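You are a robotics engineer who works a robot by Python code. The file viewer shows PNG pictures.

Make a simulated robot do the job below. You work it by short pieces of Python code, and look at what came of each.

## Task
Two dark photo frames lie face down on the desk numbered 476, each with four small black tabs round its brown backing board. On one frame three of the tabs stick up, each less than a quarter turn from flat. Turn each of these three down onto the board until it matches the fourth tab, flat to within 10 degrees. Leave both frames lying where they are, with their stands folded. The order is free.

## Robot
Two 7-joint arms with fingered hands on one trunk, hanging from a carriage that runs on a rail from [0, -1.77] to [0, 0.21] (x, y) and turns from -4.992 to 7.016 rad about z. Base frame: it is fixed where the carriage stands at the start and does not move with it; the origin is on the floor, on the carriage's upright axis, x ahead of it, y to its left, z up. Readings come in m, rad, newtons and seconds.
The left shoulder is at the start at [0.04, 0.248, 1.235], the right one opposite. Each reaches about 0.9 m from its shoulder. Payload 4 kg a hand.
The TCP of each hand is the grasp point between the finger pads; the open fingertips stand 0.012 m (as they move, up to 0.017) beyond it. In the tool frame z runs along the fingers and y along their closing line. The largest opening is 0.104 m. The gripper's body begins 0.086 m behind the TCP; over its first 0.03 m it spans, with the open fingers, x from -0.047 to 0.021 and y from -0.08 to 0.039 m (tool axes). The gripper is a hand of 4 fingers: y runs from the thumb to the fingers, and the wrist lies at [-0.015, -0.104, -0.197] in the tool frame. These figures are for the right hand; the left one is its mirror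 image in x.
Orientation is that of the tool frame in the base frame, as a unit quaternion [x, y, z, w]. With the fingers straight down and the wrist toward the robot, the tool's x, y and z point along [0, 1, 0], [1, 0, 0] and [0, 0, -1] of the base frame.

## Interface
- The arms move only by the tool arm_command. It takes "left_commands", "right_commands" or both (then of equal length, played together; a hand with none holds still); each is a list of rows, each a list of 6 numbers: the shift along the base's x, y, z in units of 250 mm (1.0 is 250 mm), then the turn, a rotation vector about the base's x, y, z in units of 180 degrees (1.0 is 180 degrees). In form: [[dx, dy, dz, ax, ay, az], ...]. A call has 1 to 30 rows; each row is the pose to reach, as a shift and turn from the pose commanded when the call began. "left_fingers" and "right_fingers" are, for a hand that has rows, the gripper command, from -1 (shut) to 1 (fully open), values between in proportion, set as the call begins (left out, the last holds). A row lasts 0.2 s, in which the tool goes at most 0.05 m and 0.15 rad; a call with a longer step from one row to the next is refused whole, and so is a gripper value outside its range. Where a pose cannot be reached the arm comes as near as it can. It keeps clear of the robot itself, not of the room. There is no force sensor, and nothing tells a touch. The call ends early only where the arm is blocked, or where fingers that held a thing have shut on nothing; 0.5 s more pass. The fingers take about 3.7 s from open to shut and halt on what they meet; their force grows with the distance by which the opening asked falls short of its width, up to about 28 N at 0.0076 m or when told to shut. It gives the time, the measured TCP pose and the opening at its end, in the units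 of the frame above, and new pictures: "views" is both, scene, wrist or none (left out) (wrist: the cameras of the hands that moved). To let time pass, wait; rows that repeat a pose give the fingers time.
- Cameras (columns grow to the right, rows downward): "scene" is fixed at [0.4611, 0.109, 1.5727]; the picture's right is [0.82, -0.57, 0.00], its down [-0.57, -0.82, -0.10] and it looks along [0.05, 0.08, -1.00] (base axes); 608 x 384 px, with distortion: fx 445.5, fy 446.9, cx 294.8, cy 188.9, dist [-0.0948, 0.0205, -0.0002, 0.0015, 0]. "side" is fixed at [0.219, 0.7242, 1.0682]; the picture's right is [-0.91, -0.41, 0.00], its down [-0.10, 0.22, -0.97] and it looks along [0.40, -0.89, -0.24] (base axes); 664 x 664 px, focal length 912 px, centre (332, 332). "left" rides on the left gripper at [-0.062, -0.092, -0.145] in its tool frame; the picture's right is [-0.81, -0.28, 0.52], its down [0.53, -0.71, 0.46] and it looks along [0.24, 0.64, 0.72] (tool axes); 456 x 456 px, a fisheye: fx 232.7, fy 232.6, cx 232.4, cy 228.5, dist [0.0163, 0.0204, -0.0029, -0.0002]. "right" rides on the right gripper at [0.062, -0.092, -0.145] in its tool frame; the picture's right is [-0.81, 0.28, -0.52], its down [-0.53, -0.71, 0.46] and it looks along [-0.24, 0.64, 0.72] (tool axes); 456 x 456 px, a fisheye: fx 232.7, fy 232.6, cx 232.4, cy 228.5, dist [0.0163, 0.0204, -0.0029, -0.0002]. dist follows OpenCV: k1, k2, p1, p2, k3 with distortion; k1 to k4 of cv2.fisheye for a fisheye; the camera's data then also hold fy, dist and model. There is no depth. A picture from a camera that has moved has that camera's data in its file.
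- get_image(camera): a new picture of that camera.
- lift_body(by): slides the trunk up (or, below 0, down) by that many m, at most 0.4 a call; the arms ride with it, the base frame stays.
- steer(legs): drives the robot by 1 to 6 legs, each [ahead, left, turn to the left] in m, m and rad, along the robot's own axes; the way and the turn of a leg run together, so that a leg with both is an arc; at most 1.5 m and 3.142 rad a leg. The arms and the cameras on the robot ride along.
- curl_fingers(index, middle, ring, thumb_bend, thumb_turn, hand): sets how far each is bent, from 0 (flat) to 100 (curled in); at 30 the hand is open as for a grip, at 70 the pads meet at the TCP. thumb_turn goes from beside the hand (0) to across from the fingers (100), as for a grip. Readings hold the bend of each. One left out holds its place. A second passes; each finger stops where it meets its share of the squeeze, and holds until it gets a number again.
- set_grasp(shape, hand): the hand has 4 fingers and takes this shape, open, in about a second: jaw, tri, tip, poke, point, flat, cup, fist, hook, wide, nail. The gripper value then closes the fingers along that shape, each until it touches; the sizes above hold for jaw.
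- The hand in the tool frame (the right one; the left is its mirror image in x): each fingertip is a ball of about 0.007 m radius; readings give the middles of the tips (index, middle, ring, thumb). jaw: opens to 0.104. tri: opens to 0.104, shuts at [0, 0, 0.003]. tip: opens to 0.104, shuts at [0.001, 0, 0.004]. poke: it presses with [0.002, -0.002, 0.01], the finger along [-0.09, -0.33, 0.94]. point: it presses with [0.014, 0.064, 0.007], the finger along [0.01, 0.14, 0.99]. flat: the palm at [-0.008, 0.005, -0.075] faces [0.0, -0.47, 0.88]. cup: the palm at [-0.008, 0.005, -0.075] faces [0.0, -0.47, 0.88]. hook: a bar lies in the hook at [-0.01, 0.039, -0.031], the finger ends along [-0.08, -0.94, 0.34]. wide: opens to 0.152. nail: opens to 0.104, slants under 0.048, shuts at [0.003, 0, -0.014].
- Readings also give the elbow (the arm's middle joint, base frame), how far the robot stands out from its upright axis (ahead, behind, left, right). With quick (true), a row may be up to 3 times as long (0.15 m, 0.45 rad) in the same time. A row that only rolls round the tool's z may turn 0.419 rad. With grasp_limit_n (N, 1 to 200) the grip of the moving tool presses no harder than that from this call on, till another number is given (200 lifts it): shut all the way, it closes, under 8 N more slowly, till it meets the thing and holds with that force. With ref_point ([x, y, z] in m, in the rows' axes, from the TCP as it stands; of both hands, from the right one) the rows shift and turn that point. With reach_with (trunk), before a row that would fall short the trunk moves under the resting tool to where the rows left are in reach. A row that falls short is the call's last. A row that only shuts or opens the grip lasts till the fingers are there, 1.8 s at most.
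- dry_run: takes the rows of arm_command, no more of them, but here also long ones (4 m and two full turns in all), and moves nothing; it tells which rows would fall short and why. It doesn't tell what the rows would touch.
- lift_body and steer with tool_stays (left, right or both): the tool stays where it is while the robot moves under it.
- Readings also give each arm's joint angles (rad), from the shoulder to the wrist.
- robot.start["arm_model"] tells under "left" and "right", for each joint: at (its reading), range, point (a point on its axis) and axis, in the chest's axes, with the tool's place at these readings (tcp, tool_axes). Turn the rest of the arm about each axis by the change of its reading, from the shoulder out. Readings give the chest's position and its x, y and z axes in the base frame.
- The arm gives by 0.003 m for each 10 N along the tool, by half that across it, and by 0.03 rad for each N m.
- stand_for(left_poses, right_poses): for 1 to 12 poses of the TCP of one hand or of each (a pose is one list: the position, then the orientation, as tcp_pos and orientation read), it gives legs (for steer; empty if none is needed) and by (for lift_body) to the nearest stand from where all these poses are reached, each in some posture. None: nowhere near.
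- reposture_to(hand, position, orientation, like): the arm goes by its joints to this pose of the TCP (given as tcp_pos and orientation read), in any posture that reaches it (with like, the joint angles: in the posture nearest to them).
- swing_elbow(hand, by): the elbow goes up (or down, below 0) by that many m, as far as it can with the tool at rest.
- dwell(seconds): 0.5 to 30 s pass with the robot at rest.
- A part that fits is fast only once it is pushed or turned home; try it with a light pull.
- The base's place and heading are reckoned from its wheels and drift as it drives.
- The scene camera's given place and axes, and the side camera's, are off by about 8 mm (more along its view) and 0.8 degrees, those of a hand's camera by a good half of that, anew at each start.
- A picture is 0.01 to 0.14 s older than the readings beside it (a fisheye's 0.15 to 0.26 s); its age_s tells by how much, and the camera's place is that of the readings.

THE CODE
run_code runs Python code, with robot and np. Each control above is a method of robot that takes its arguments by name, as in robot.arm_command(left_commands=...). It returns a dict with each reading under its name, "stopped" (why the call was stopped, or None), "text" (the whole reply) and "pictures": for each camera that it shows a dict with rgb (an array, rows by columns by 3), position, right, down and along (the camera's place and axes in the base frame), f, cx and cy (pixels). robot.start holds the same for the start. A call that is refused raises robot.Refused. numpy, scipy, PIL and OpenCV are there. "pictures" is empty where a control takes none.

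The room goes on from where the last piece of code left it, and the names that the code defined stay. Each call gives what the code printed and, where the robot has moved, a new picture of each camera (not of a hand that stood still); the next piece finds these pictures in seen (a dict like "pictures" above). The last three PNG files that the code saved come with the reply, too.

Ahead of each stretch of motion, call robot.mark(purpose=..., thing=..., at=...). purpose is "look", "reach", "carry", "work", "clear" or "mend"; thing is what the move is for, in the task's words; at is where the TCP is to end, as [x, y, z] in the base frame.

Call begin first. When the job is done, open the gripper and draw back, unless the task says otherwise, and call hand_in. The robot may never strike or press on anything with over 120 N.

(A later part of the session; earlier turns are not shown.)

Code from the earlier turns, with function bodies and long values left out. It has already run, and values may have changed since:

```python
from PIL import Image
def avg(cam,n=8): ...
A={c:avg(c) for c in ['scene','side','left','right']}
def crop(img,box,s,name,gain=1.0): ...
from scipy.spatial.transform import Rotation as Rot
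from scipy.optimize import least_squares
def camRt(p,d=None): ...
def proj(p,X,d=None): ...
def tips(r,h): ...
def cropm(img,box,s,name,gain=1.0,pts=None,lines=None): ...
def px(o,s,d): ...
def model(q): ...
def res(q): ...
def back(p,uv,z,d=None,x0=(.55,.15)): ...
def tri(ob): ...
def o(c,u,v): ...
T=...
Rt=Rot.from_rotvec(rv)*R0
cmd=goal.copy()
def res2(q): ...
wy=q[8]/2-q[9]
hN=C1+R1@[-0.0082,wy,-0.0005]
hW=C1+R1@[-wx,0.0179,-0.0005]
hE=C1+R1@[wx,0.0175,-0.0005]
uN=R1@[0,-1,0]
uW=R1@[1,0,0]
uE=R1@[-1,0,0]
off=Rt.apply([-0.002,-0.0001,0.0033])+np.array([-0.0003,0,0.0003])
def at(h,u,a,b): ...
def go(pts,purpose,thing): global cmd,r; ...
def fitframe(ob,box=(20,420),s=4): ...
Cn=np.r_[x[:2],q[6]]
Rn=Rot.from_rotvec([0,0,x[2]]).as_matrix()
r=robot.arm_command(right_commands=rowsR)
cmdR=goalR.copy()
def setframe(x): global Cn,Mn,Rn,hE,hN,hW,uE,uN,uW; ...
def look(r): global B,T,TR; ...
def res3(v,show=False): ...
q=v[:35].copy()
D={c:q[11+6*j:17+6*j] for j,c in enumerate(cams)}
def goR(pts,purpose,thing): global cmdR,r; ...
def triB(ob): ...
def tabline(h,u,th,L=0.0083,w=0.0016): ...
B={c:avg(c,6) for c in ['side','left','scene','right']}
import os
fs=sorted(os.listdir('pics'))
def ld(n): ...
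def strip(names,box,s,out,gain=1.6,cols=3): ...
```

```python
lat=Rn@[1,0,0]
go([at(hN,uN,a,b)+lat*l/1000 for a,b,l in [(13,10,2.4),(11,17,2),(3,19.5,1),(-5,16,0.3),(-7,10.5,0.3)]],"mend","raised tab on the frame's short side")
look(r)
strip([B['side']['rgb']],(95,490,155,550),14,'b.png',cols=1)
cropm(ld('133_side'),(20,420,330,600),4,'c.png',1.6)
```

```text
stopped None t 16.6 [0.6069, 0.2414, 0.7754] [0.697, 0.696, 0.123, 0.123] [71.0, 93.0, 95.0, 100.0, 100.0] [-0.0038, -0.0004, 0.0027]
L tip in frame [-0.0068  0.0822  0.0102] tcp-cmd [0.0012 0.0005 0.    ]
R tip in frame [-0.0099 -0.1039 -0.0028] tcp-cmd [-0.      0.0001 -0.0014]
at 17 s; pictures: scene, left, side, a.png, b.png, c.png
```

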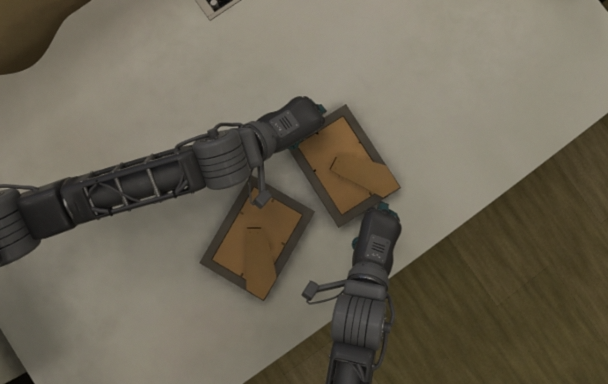

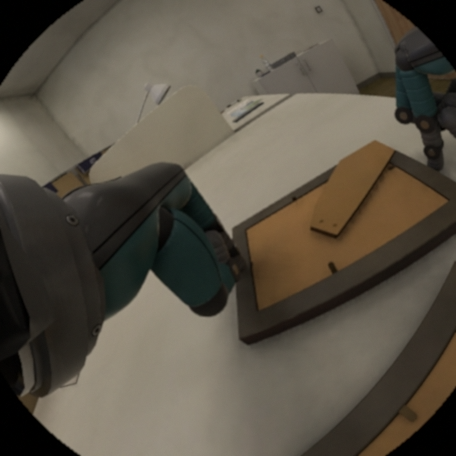

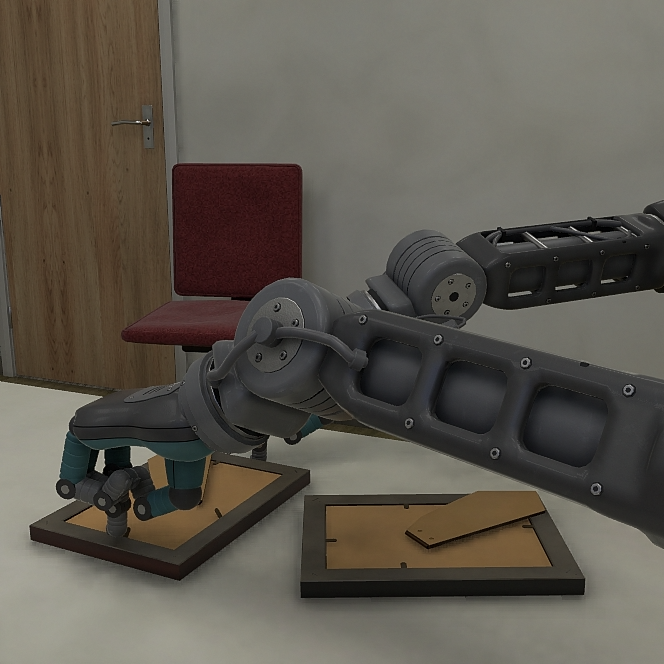

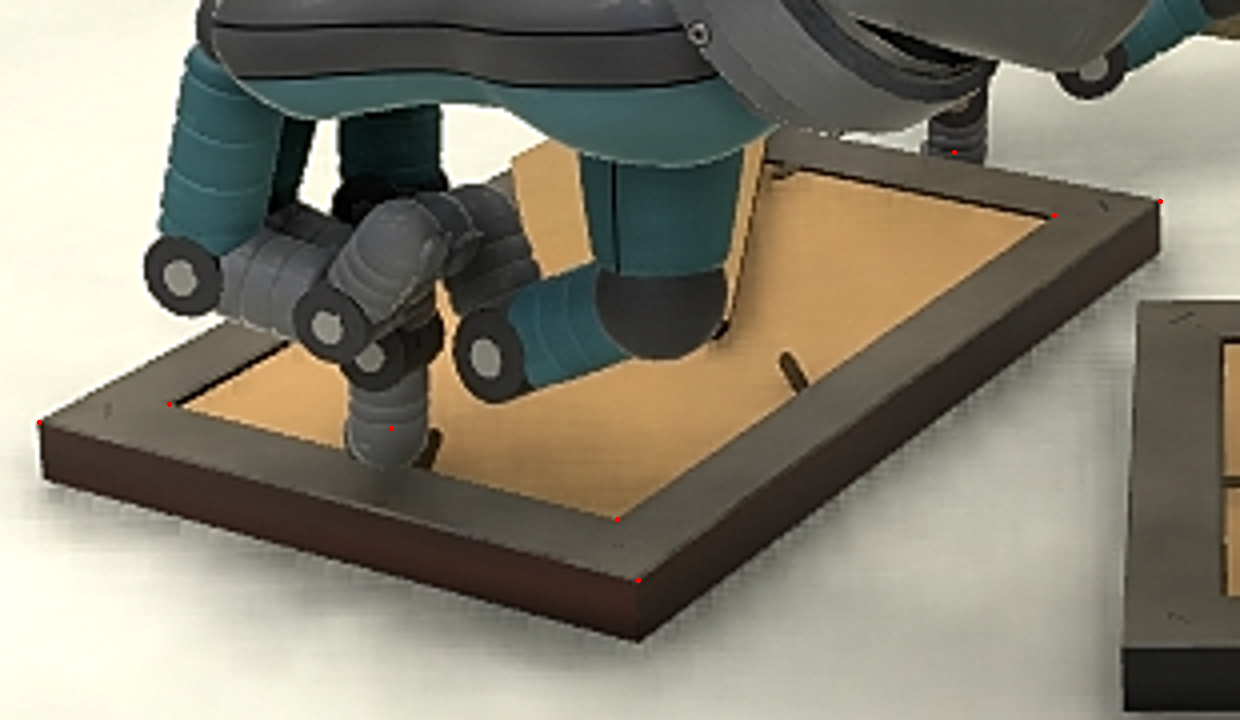

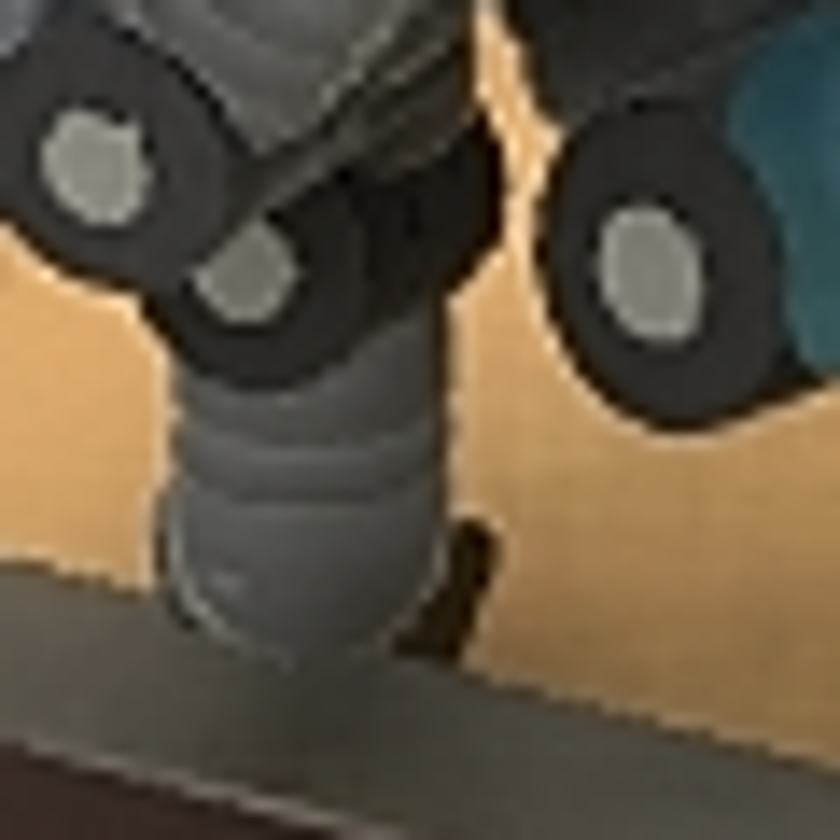

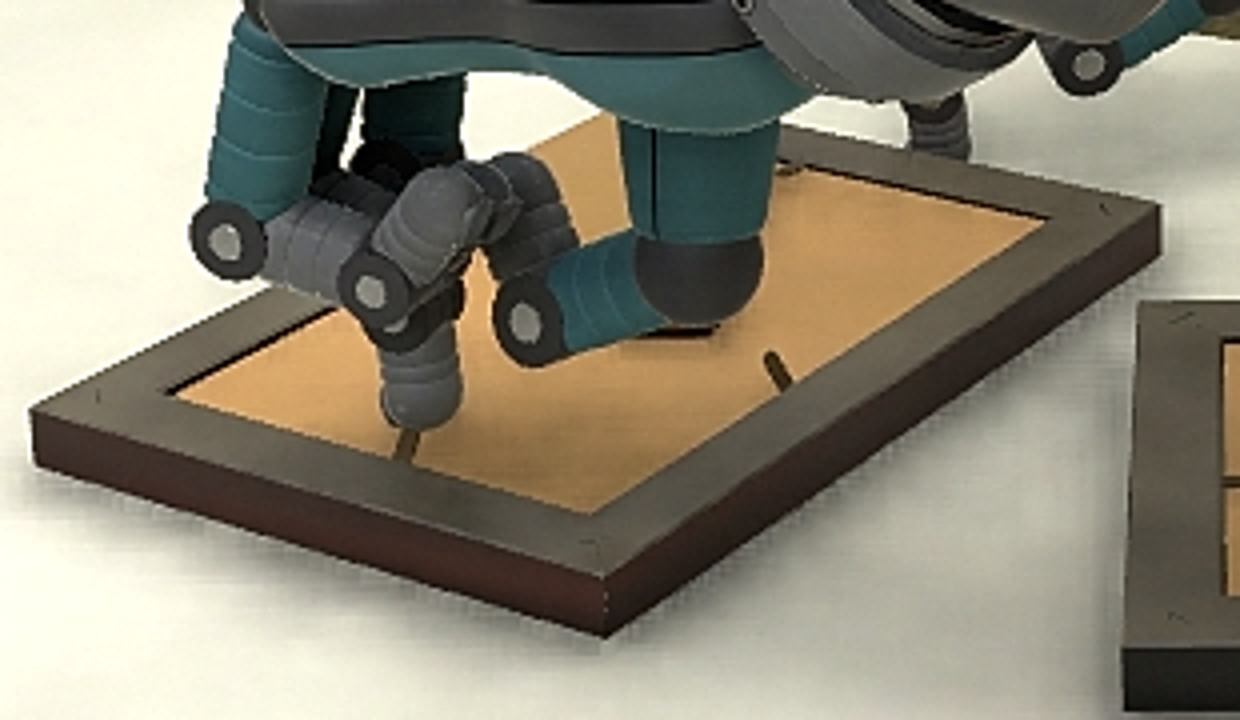

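```python
x133=fitframe(dict(O1=(30,410),O2=(603,577),O3=(1162,206),I1=(161,394),I2=(592,516),I3=(1054,219)))
Cx=np.r_[x133[:2],q[6]]; Rx=Rot.from_rotvec([0,0,x133[2]]).as_matrix()
print('R ball in 133 frame',(TR[0]-Cx)@Rx,'half length',q[8]/2)
print('hinge 133',Cx+Rx@[-0.0078,wy,0],'now',Cn+Rn@[-0.0078,wy,0])
print('ball by side at reading z',(back(B['side'],(95+310/14,490+522/14),T[0][2],D['side'])-Cn)@Rn)
X,f=triB(dict(side=(95+310/14,490+522/14),left=(156+330/4,90+693/4))); print((X-Cn)@Rn,f)
print('cmd',(cmd+off-Cn)@Rn)
cropm(B['left']['rgb'],(390,120,456,200),10,'a.png',2,proj(B['left'],TR[0],D['left']))
cropm(B['right']['rgb'],(100,95,190,165),11,'b.png',2.2,proj(B['right'],np.array([T[0],hN,Mn['I1'],Mn['I2']]),D['right']))
```

```text
pose [ 0.612   0.1543 -0.0894] moved [ 0.0029  0.0024 -0.0186] res [ 0.1 -0.2  0.4  0.3 -0.  -0.  -0.2 -0.1 -0.4  0.   0.2 -0.2]
R ball in 133 frame [-0.0081 -0.1036 -0.0028] half length 0.0930172880754852
hinge 133 [0.6111 0.2312 0.7625] now [0.6061 0.2319 0.7625]
ball by side at reading z [-0.0066  0.0827  0.0102]
[-0.0058  0.0819  0.0097] [-0.052  -0.078   0.0548  0.0926]
cmd [-0.0079  0.0835  0.01  ]
at 17 s; pictures: a.png, b.png
```

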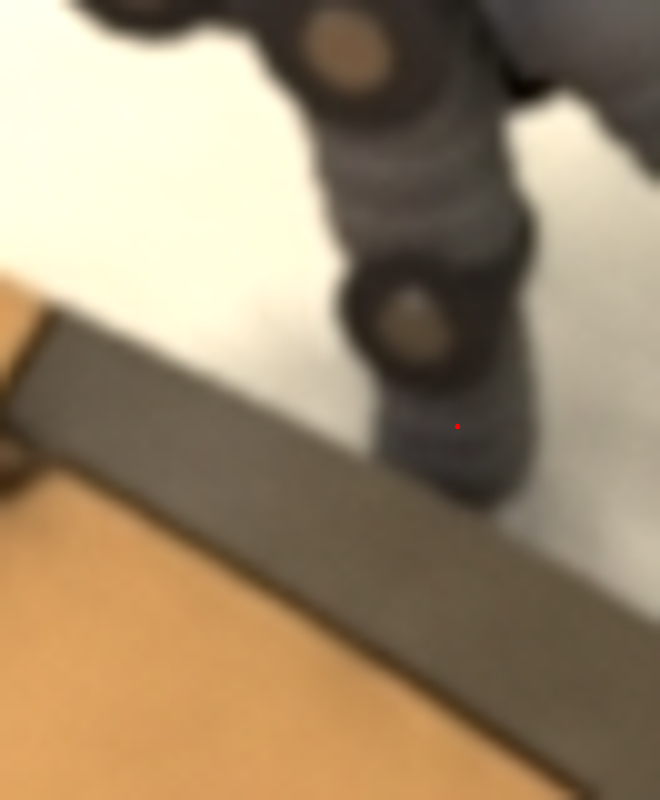

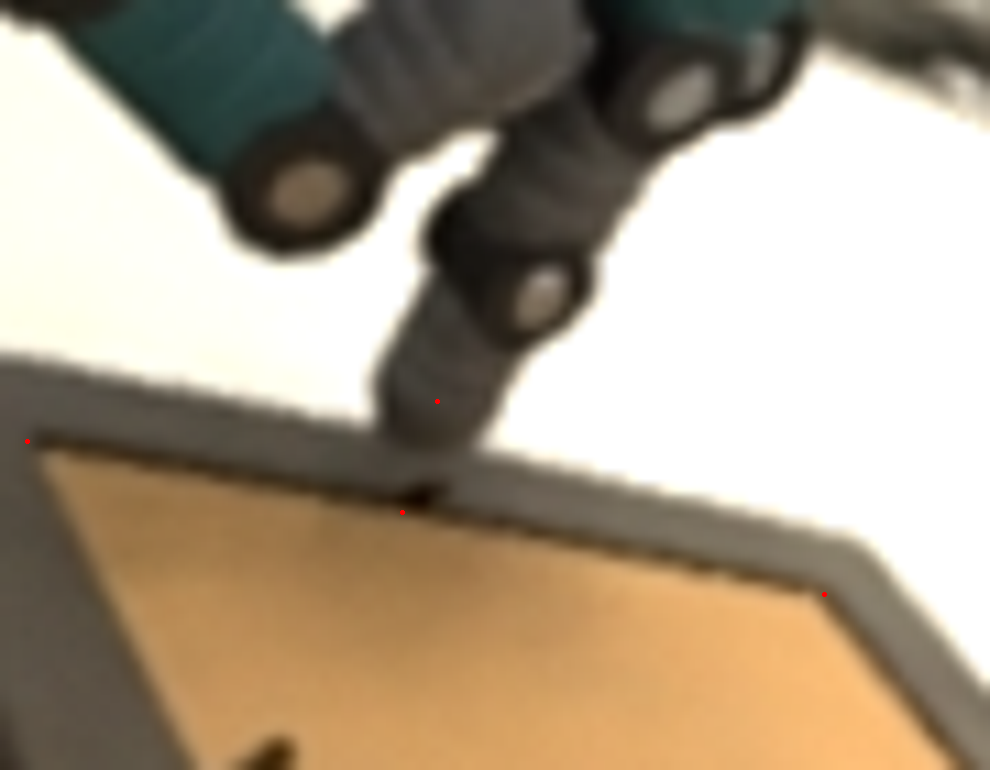

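```python
g=3.5; l0=-1.0
path=[(-2.5,9.2),(-0.6,9.1),(-2.3+g,9.0),(-0.7+g,7.8),(0.9+g,6.6),(2.5+g,5.2),(3.9+g,3.6),(4.9+g,1.8),(5.4+g,0.2)]
go([at(hN,uN,a,b)+lat*l0/1000 for a,b in path],"work","raised tab on the frame's short side")
rp=r; pp=robot.get_image(camera='side')['pictures']['side']
print('pressed: tip',(tips(rp,'left')[0]-Cn)@Rn,'cmd',(cmd+off-Cn)@Rn,'R',(tips(rp,'right')[0]-Cn)@Rn)
go([at(hN,uN,a,b)+lat*l0/1000 for a,b in [(5.4+g,9),(5.4+g,26)]],"clear","tab on the frame's short side")
look(r)
strip([pp['rgb'],B['side']['rgb']],(100,490,160,550),12,'b.png',cols=2)
```

```text
stopped None t 18.7 [0.6051, 0.2265, 0.7703] [0.696, 0.696, 0.125, 0.126] [71.0, 93.0, 95.0, 100.0, 100.0] [-0.0019, 0.0007, 0.0035]
pressed: tip [-0.0066  0.0692  0.0047] cmd [-0.0092  0.0676 -0.0003] R [-0.0097 -0.1037 -0.004 ]
stopped None t 19.7 [0.6023, 0.2237, 0.7902] [0.696, 0.696, 0.122, 0.125] [71.0, 93.0, 95.0, 100.0, 100.0] [-0.0021, 0.0009, 0.0027]
L tip in frame [-0.0093  0.0661  0.0254] tcp-cmd [-0.0013 -0.0014 -0.0007]
R tip in frame [-0.0085 -0.1013 -0.0031] tcp-cmd [-0.0002  0.0003 -0.0012]
at 20 s; pictures: scene, left, side, a.png, c.png, b.png
```

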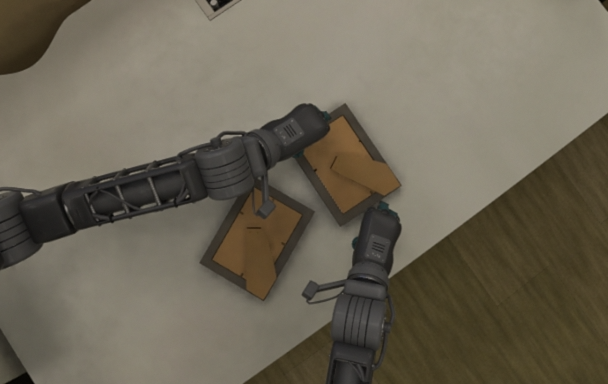

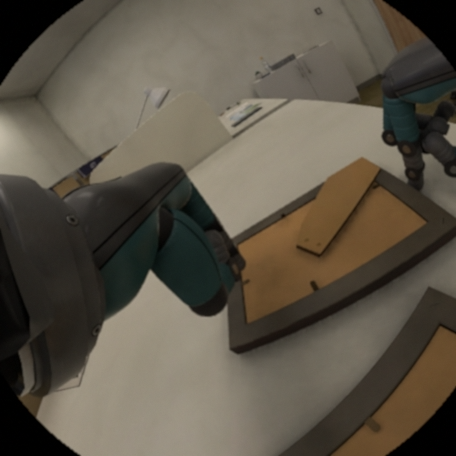

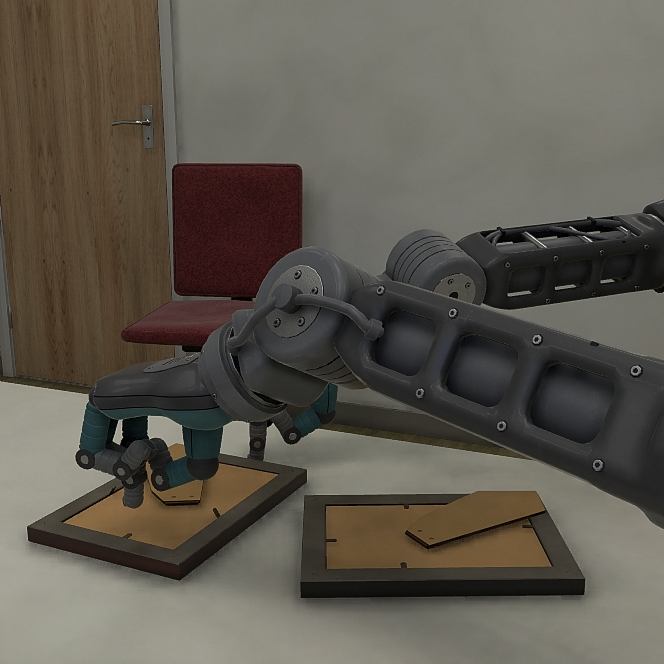

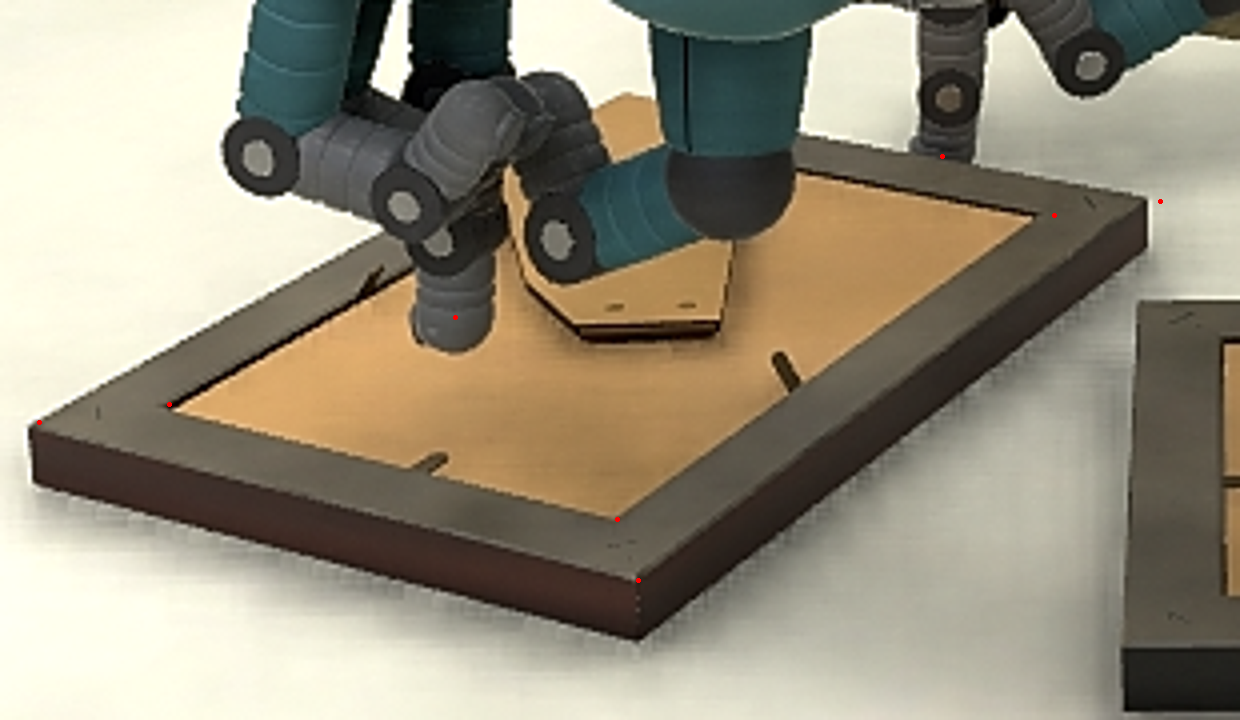

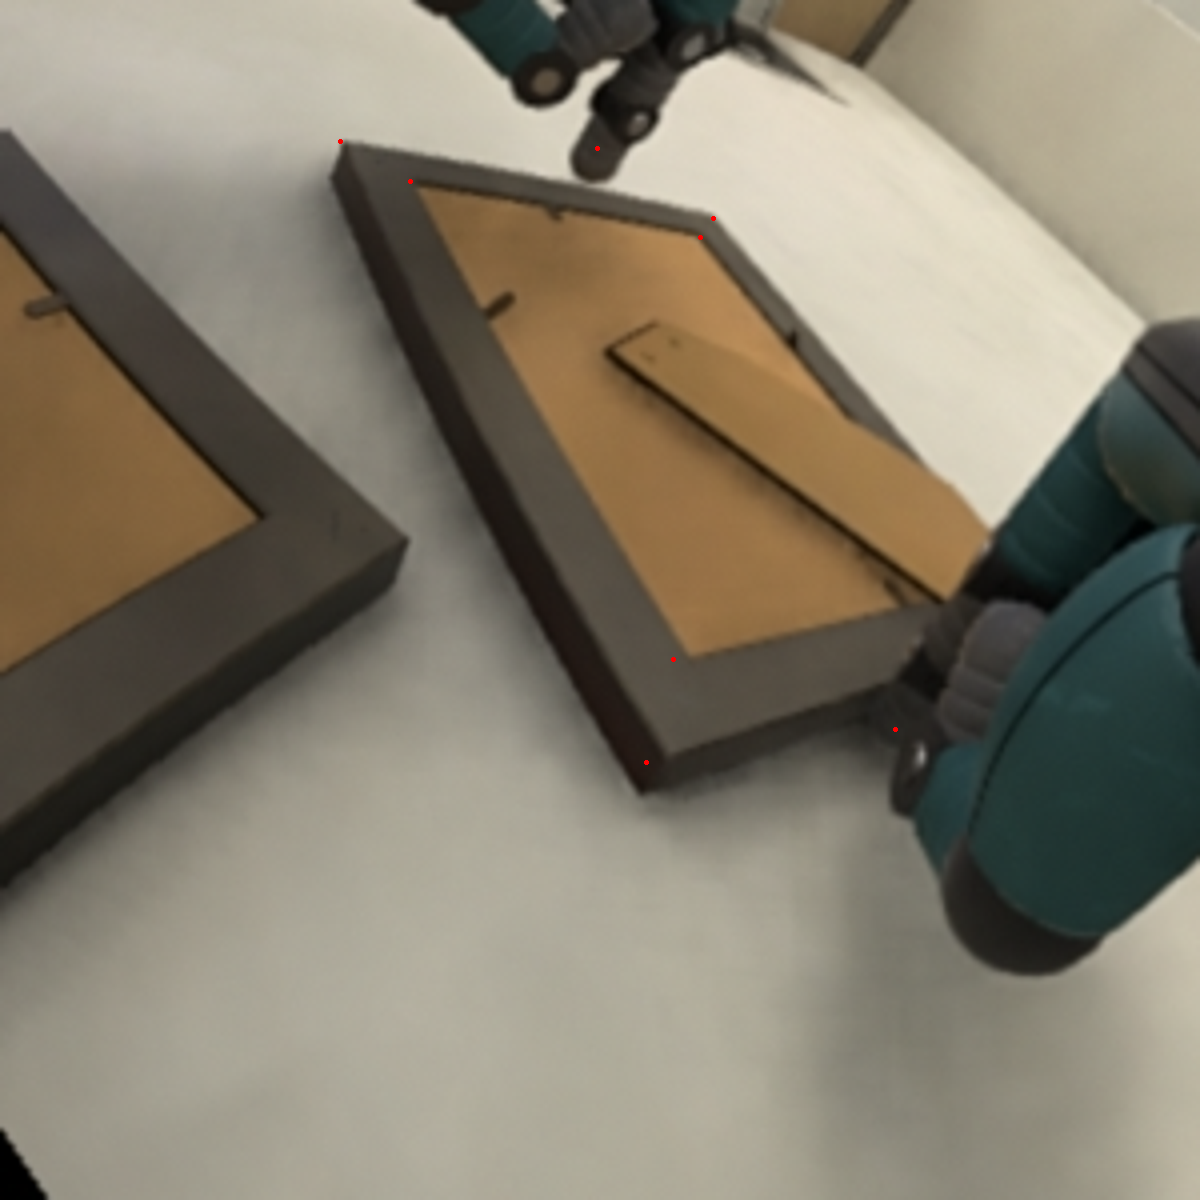

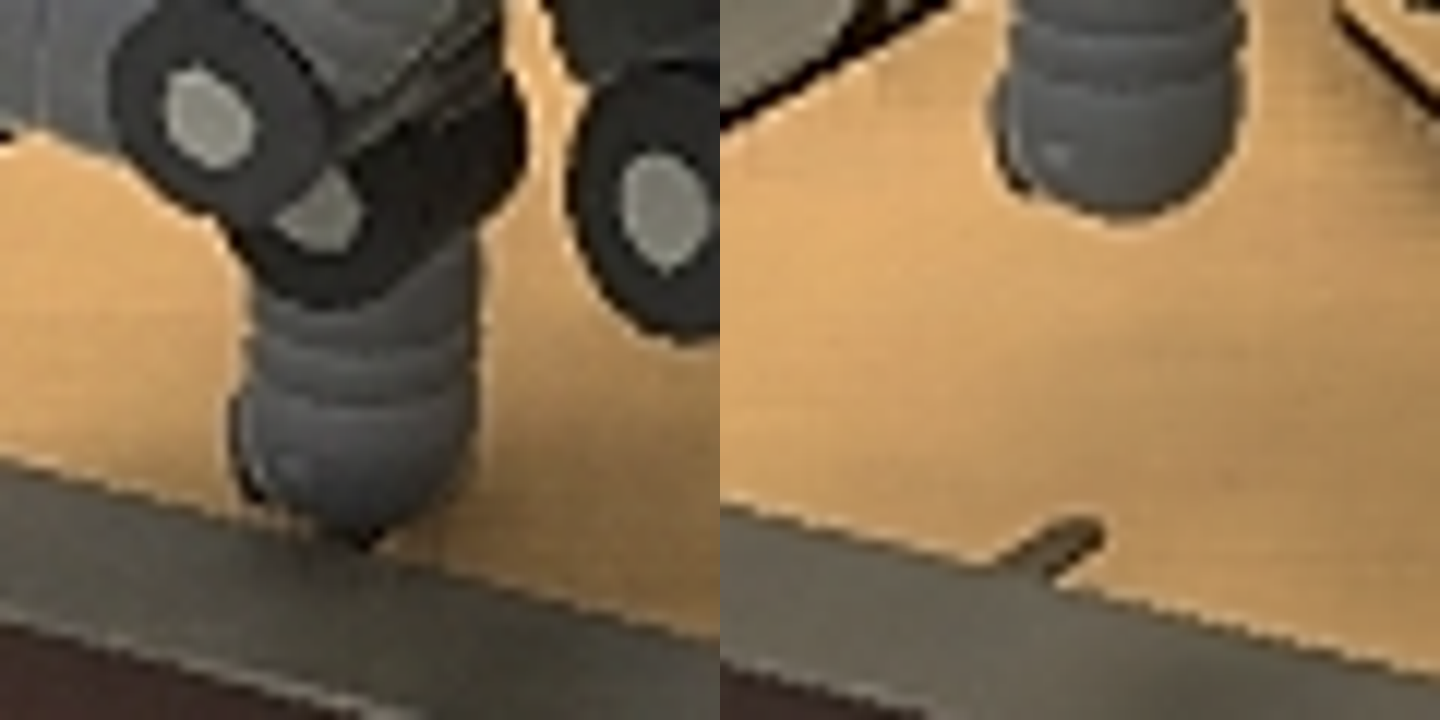

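```python
B={c:avg(c,8) for c in ['side','left','right','scene']}
from scipy.ndimage import map_coordinates, gaussian_filter
def track(img,x0,cam='side'):
    # aligns the frame's outer faces and rim with the start picture
    W,L,b,h=q[7:11]; P=[]
    for t in np.linspace(-.5,.5,70):
        for d in np.linspace(-.003,.003,7):
            P+=[[t*(W-2*b),L/2-b+d,0],[-(W/2-b)+d,t*(L-2*b),0],[t*W,L/2,-h+d*.5],[-W/2,t*L,-h+d*.5]]
    for t in np.linspace(0,1,30):
        for d in np.linspace(-.003,.003,7):
            P+=[[W/2+d,L/2,-h*t],[-W/2+d,-L/2,-h*t]]
    P=np.array(P); g0=gaussian_filter(A[cam]['rgb'][...,0],.7); g1=gaussian_filter(np.asarray(img,float)[...,0],.7)
    def smp(g,x):
        uv=proj(A[cam],np.r_[x[:2],q[6]]+Rot.from_rotvec([0,0,x[2]]).apply(P),D[cam])-.5
        return map_coordinates(g,[uv[:,1],uv[:,0]],order=1)
    ref=smp(g0,q[:3])
    s=least_squares(lambda y:smp(g1,x0+y*[.001,.001,.01])-ref,np.zeros(3),loss='soft_l1',f_scale=4,diff_step=None,jac='3-point')
    xx=x0+s.x*[.001,.001,.01]; print('pose',xx,'moved',xx-q[:3],'med res',np.median(abs(s.fun)).round(1)); return xx
x=track(B['side']['rgb'],np.array([0.612,0.156,-0.04])); setframe(x)
def tabview(h,u,cs,name,angs=(0,10),half=14,s=16):
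    ims=[]
    for c in cs:
        c0=proj(B[c],h+u*.004,D[c])[0].round().astype(int); box=(c0[0]-half,c0[1]-half,c0[0]+half,c0[1]+half)
        ims.append((cropm(B[c]['rgb'],box,s,None,1.6),cropm(B[c]['rgb'],box,s,None,1.6,lines=[proj(B[c],tabline(h,u,a),D[c]) for a in angs]+[proj(B[c],np.array([Mn['I'+i]*(1-t)+Mn['I'+j]*t for t in np.linspace(0,1,30)]),D[c]) for i,j in ['12','23','34','41']])))
    w=2*half*s; im=Image.new('RGB',(w*len(ims),2*w))
    for i,(a,b) in enumerate(ims): im.paste(a,(w*i,0)); im.paste(b,(w*i,w))
    im.save(name)
tabview(hN+Rn@[.0004,0,0],uN,['side','left','right'],'a.png')
tabview(hW,uW,['side','left','right'],'b.png',(58,),half=15,s=15)
tabview(hE,uE,['side','scene','right'],'c.png',(54,))
```

```text
pose [ 0.612   0.1561 -0.0359] moved [0.0028 0.0042 0.0348] med res 7.0
at 20 s; pictures: a.png, b.png, c.png
```

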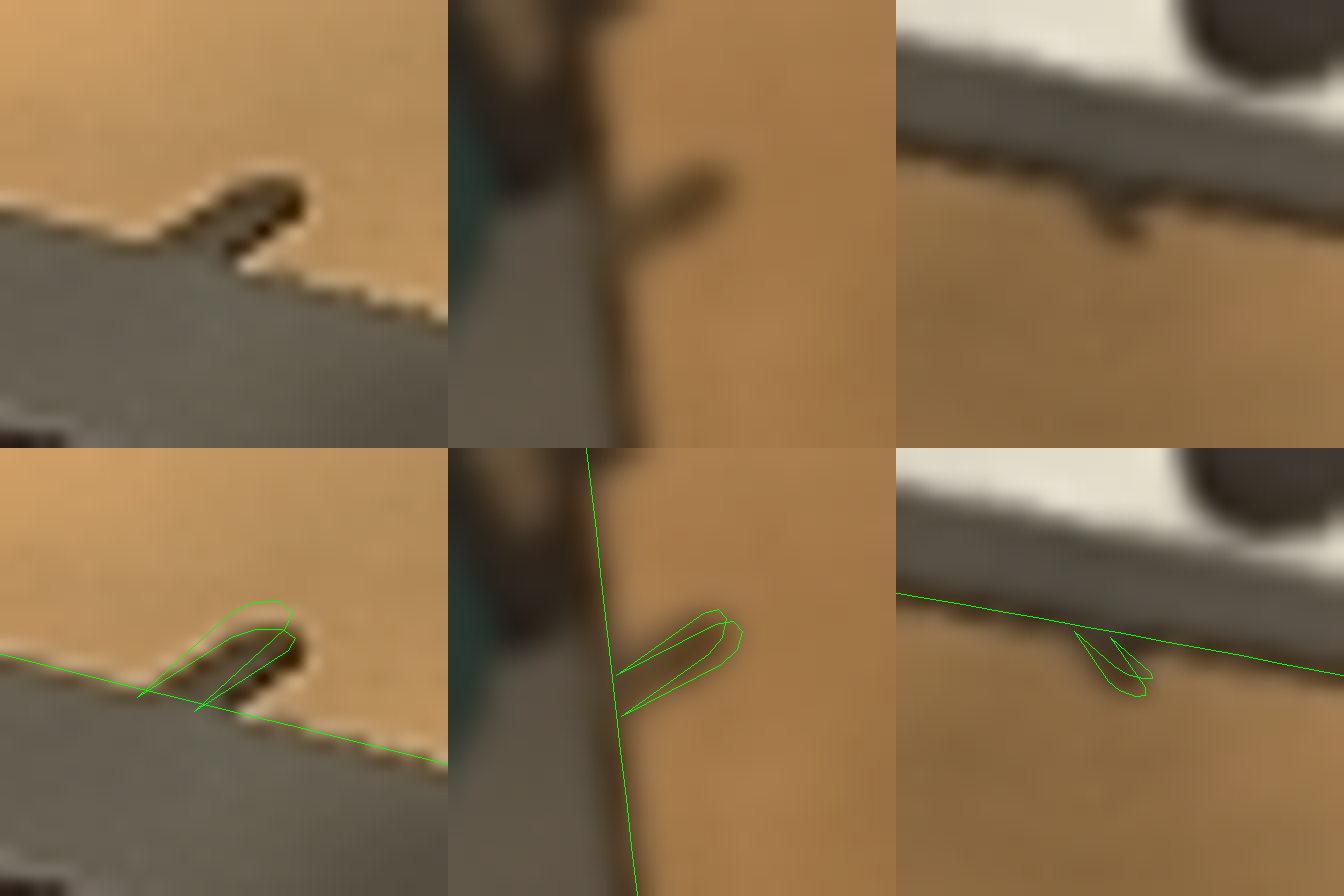

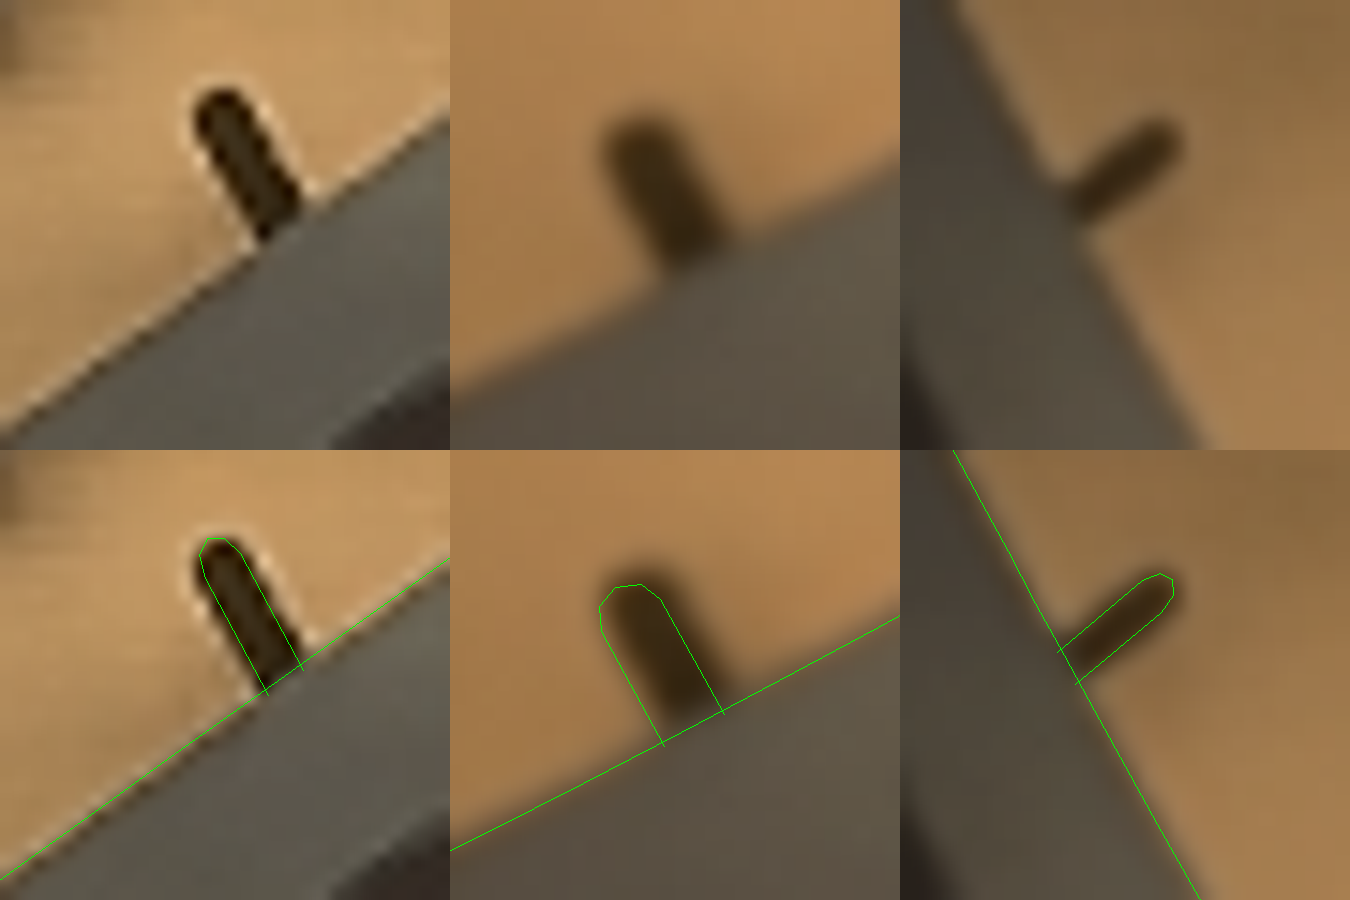

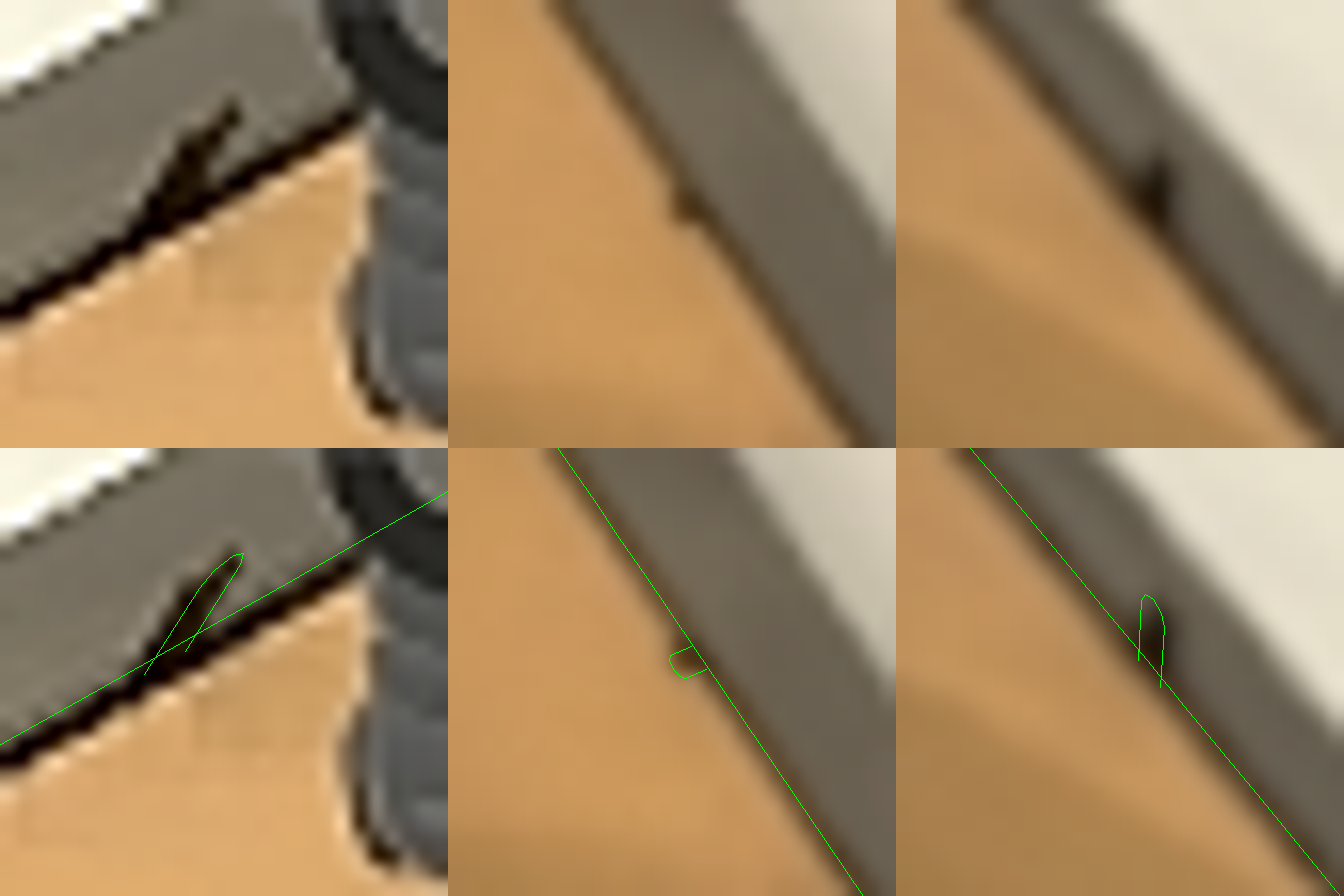

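```python
Rz=lambda d:Rot.from_rotvec([0,0,np.radians(d)])
tL=np.array([-0.0022,0.0002,0.003]); tR=np.array([0.002,0.0,0.0028])
yawL,yawR=0.,35.
sph=[([-.002,0,.003],.008),([-.004,.008,-.016],.009),([-.008,.02,-.04],.011),([-.012,.028,-.08],.013),([.012,.03,-.035],.011),([.035,.028,-.037],.012),([.028,0,-.034],.011),([.035,.025,-.085],.013),
     ([-.012,-.018,-.027],.011),([0,-.043,-.05],.014),([0,-.035,-.085],.022),([.012,0,-.1],.036),([.012,-.04,-.125],.036),([.015,-.07,-.155],.045),([.015,-.104,-.197],.055),([-.062,-.095,-.15],.026),([-.04,-.105,-.175],.025)]
SP=np.array([s[0] for s in sph]); SR=np.array([s[1] for s in sph])
def gap(pl,yl,pr,yr):
    a=pl+(Rz(yl)*Rt).apply(SP); b=pr+(Rz(yr)*Rt).apply(SP*[-1,1,1])
    d=np.linalg.norm(a[:,None]-b[None],axis=2)-SR[:,None]-SR[None]; return d.min().round(3),np.unravel_index(d.argmin(),d.shape)
def rows2(L,Rr):
    tl=[np.array(p)-(Rz(y)*Rt).apply(tL) for p,y in L]; tr=[np.array(p)-(Rz(y)*Rt).apply(tR) for p,y in Rr]
    return ([list((t-cmd)/.25)+[0,0,(y-yawL)/180] for t,(p,y) in zip(tl,L)],[list((t-cmdR)/.25)+[0,0,(y-yawR)/180] for t,(p,y) in zip(tr,Rr)],tl,tr)
def bez(P,s):
    P=[np.array(p) for p in P]
    while len(P)>1: P=[a*(1-s)+b*s for a,b in zip(P,P[1:])]
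    return P[0]
ease=lambda s:0.5-0.5*np.cos(np.pi*np.clip(s,0,1))
bL=cmd+Rt.apply(tL); bR=cmdR+(Rz(35)*Rt).apply(tR)
eL=at(hE,uE,-8,13); eR=at(hW,uW,-8,13)
n=14; Lp=[];Rp=[]
for i in range(1,n+1):
    s=i/n
    Lp.append((bez([bL,bL+[.03,0,.012],eL+[.006,0.004,.03],eL],ease(s)),-60*ease(i/12)))
    Rp.append((bez([bR,bR+[-.003,-.02,.05],bR+[-.02,.02,.05],eR+[-.006,-.005,.04],eR],ease(s)),35+20*ease((i-2)/10)))
rl,rr,tl_,tr_=rows2(Lp,Rp)
for a,b,(pl,yl),(pr,yr) in zip(tl_,tr_,Lp,Rp): print((pl-Cn)@Rn,round(yl),(pr-Cn)@Rn,round(yr),gap(a,yl,b,yr)[0])
rl2,rr2,a,b=rows2(Lp+[(at(hE,uE,6,7),-60),(at(hE,uE,6.4,0),-60)],Rp+[(at(hW,uW,5,7),55),(at(hW,uW,5,0),55)]); print(gap(a[-1],-60,b[-1],55))
print(robot.dry_run(left_commands=rl2,right_commands=rr2)['text'])
```

```text
[-0.0085  0.0665  0.026 ] -1 [-0.0135 -0.1049  0.0008] 35 0.097
[-0.0051  0.0663  0.0273] -4 [-0.014  -0.107   0.0075] 35 0.106
[0.0006 0.0653 0.0292] -9 [-0.0155 -0.1085  0.0168] 35 0.119
[0.0085 0.0627 0.0314] -15 [-0.0184 -0.1066  0.0267] 37 0.131
[0.018  0.0581 0.0334] -22 [-0.0231 -0.0992  0.0352] 39 0.123
[0.0283 0.0517 0.0347] -30 [-0.0297 -0.085   0.0411] 42 0.111
[0.0384 0.044  0.0348] -38 [-0.0376 -0.065   0.044 ] 45 0.092
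[0.0472 0.0361 0.0333] -45 [-0.0457 -0.0419  0.0437] 48 0.076
[0.0538 0.0291 0.0302] -51 [-0.0526 -0.0196  0.0403] 51 0.063
[0.0579 0.0237 0.0259] -56 [-0.0574 -0.0018  0.0344] 53 0.057
[0.0598 0.0203 0.0211] -59 [-0.0598  0.0098  0.027 ] 55 0.053
[0.0601 0.0184 0.0167] -60 [-0.0602  0.0156  0.0198] 55 0.05
[0.0598 0.0177 0.0136] -60 [-0.0599  0.0176  0.0145] 55 0.047
[0.0596 0.0175 0.0125] -60 [-0.0596  0.0179  0.0125] 55 0.046
(np.float64(0.025), (np.int64(8), np.int64(5)))
every row is in reach
left fingertips at the last pose, as now bent (base frame): [[0.659, 0.171, 0.763], [0.658, 0.196, 0.808], [0.669, 0.208, 0.814], [0.646, 0.186, 0.803]]
right fingertips at the last pose, as now bent (base frame): [[0.567, 0.178, 0.761], [0.563, 0.153, 0.807], [0.573, 0.139, 0.813], [0.553, 0.164, 0.802]]
at 20 s; pictures: scene, side
```

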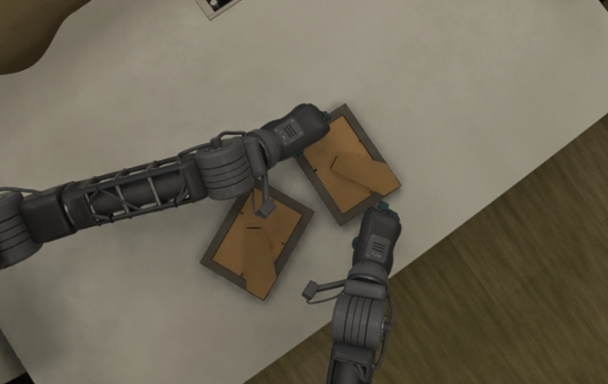

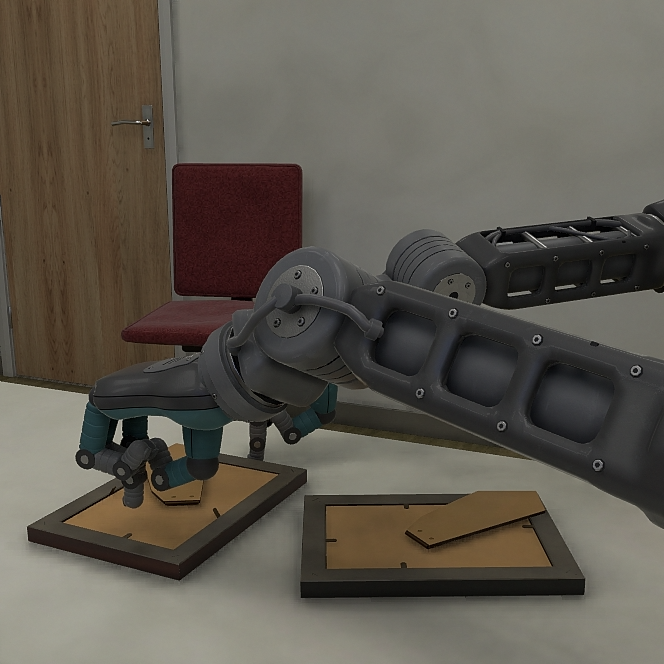

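```python
def go2(L,Rr,purpose,thing):
    global cmd,cmdR,yawL,yawR,r
    rl,rr,tl,tr=rows2(L,Rr)
    robot.mark(purpose=purpose,thing=thing,at=[float(v) for v in tl[-1]])
    r=robot.arm_command(left_commands=rl,right_commands=rr)
    cmd,cmdR,yawL,yawR=tl[-1],tr[-1],L[-1][1],Rr[-1][1]
    print('stopped',r['stopped'],'t',r['t'])
    for h,c,p in [('left',cmd,L[-1][0]),('right',cmdR,Rr[-1][0])]:
        print(h,'tip',(tips(r,h)[0]-Cn)@Rn,'aim',(p-Cn)@Rn,'tcp-cmd',np.array(r[h+'_tcp_pos'])-c,r[h+'_fingertips'][0])
go2(Lp,Rp,"reach","the two raised tabs on the frame's long sides")
print(r['text'])
def look2():
    global B,T,TR
    B={c:avg(c,4) for c in ['scene','left','right','side']}
    T=tips(r,'left'); TR=tips(r,'right')
    pts=np.array([T[0],TR[0],hE,hW]+[Mn[k] for k in ['O1','O2','O3','I1','I2','I3']])
    cropm(B['side']['rgb'],(20,420,330,600),4,'a.png',1.6,proj(B['side'],pts,D['side']))
    cropm(B['left']['rgb'],(156,156,456,456),4,'b.png',1.7,proj(B['left'],pts,D['left']))
    cropm(B['right']['rgb'],(60,130,360,430),4,'c.png',1.7,proj(B['right'],pts,D['right']))
look2()
```

```text
stopped None t 23.0
left tip [0.0611 0.0158 0.0137] aim [0.0596 0.0175 0.0125] tcp-cmd [ 0.0011 -0.0014  0.0007] [-0.0021, 0.0009, 0.0027]
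right tip [-0.0596  0.0167  0.0135] aim [-0.0596  0.0179  0.0125] tcp-cmd [-0.0001 -0.0003  0.0004] [0.0014, -0.0005, 0.002]
t: 23.0
left_tcp_pos: [0.6746, 0.1722, 0.7785]
left_orientation: [0.951, 0.256, 0.043, 0.169]
left_width: 0.0
left_shape: poke
left_bend: [71.0, 93.0, 95.0, 100.0, 100.0]
left_fingertips: [[-0.0021, 0.0009, 0.0027], [0.0089, -0.0043, -0.0471], [0.0248, -0.0073, -0.0549], [-0.0063, -0.0029, -0.0413]]
left_joint angles: [0.775, 0.419, -0.763, 0.799, 1.808, -0.859, -1.379]
left_elbow: [0.2665, 0.3601, 1.034]
right_tcp_pos: [0.5541, 0.1739, 0.7781]
right_orientation: [0.295, 0.94, 0.164, 0.053]
right_width: 0.0
right_shape: poke
right_bend: [71.0, 93.0, 95.0, 100.0, 100.0]
right_fingertips: [[0.0014, -0.0005, 0.002], [-0.0093, -0.0034, -0.0469], [-0.0251, -0.0067, -0.0557], [0.0059, -0.0034, -0.0408]]
right_joint angles: [0.703, 0.075, -1.18, 1.168, 0.66, -0.456, 0.016]
right_elbow: [0.2587, -0.2424, 0.9946]
left joints allow a turn about the tool's z of: [0.349, -0.349]
right joints allow a turn about the tool's z of: [0.524, -0.175]
trunk travel left (down, up): [-0.357, 0.406]
robot x, y, heading: [0.0032, 0.003, 0.002]
stands out: [0.719, 0.094, 0.437, 0.323]
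chest position: [0.0002, 0.0, 1.236]
chest axes: [[1.0, 0.0, -0.0001], [0.0, 1.0, -0.0001], [0.0001, 0.0001, 1.0]]
at 23 s; pictures: scene, right, left, side, a.png, b.png, c.png
```

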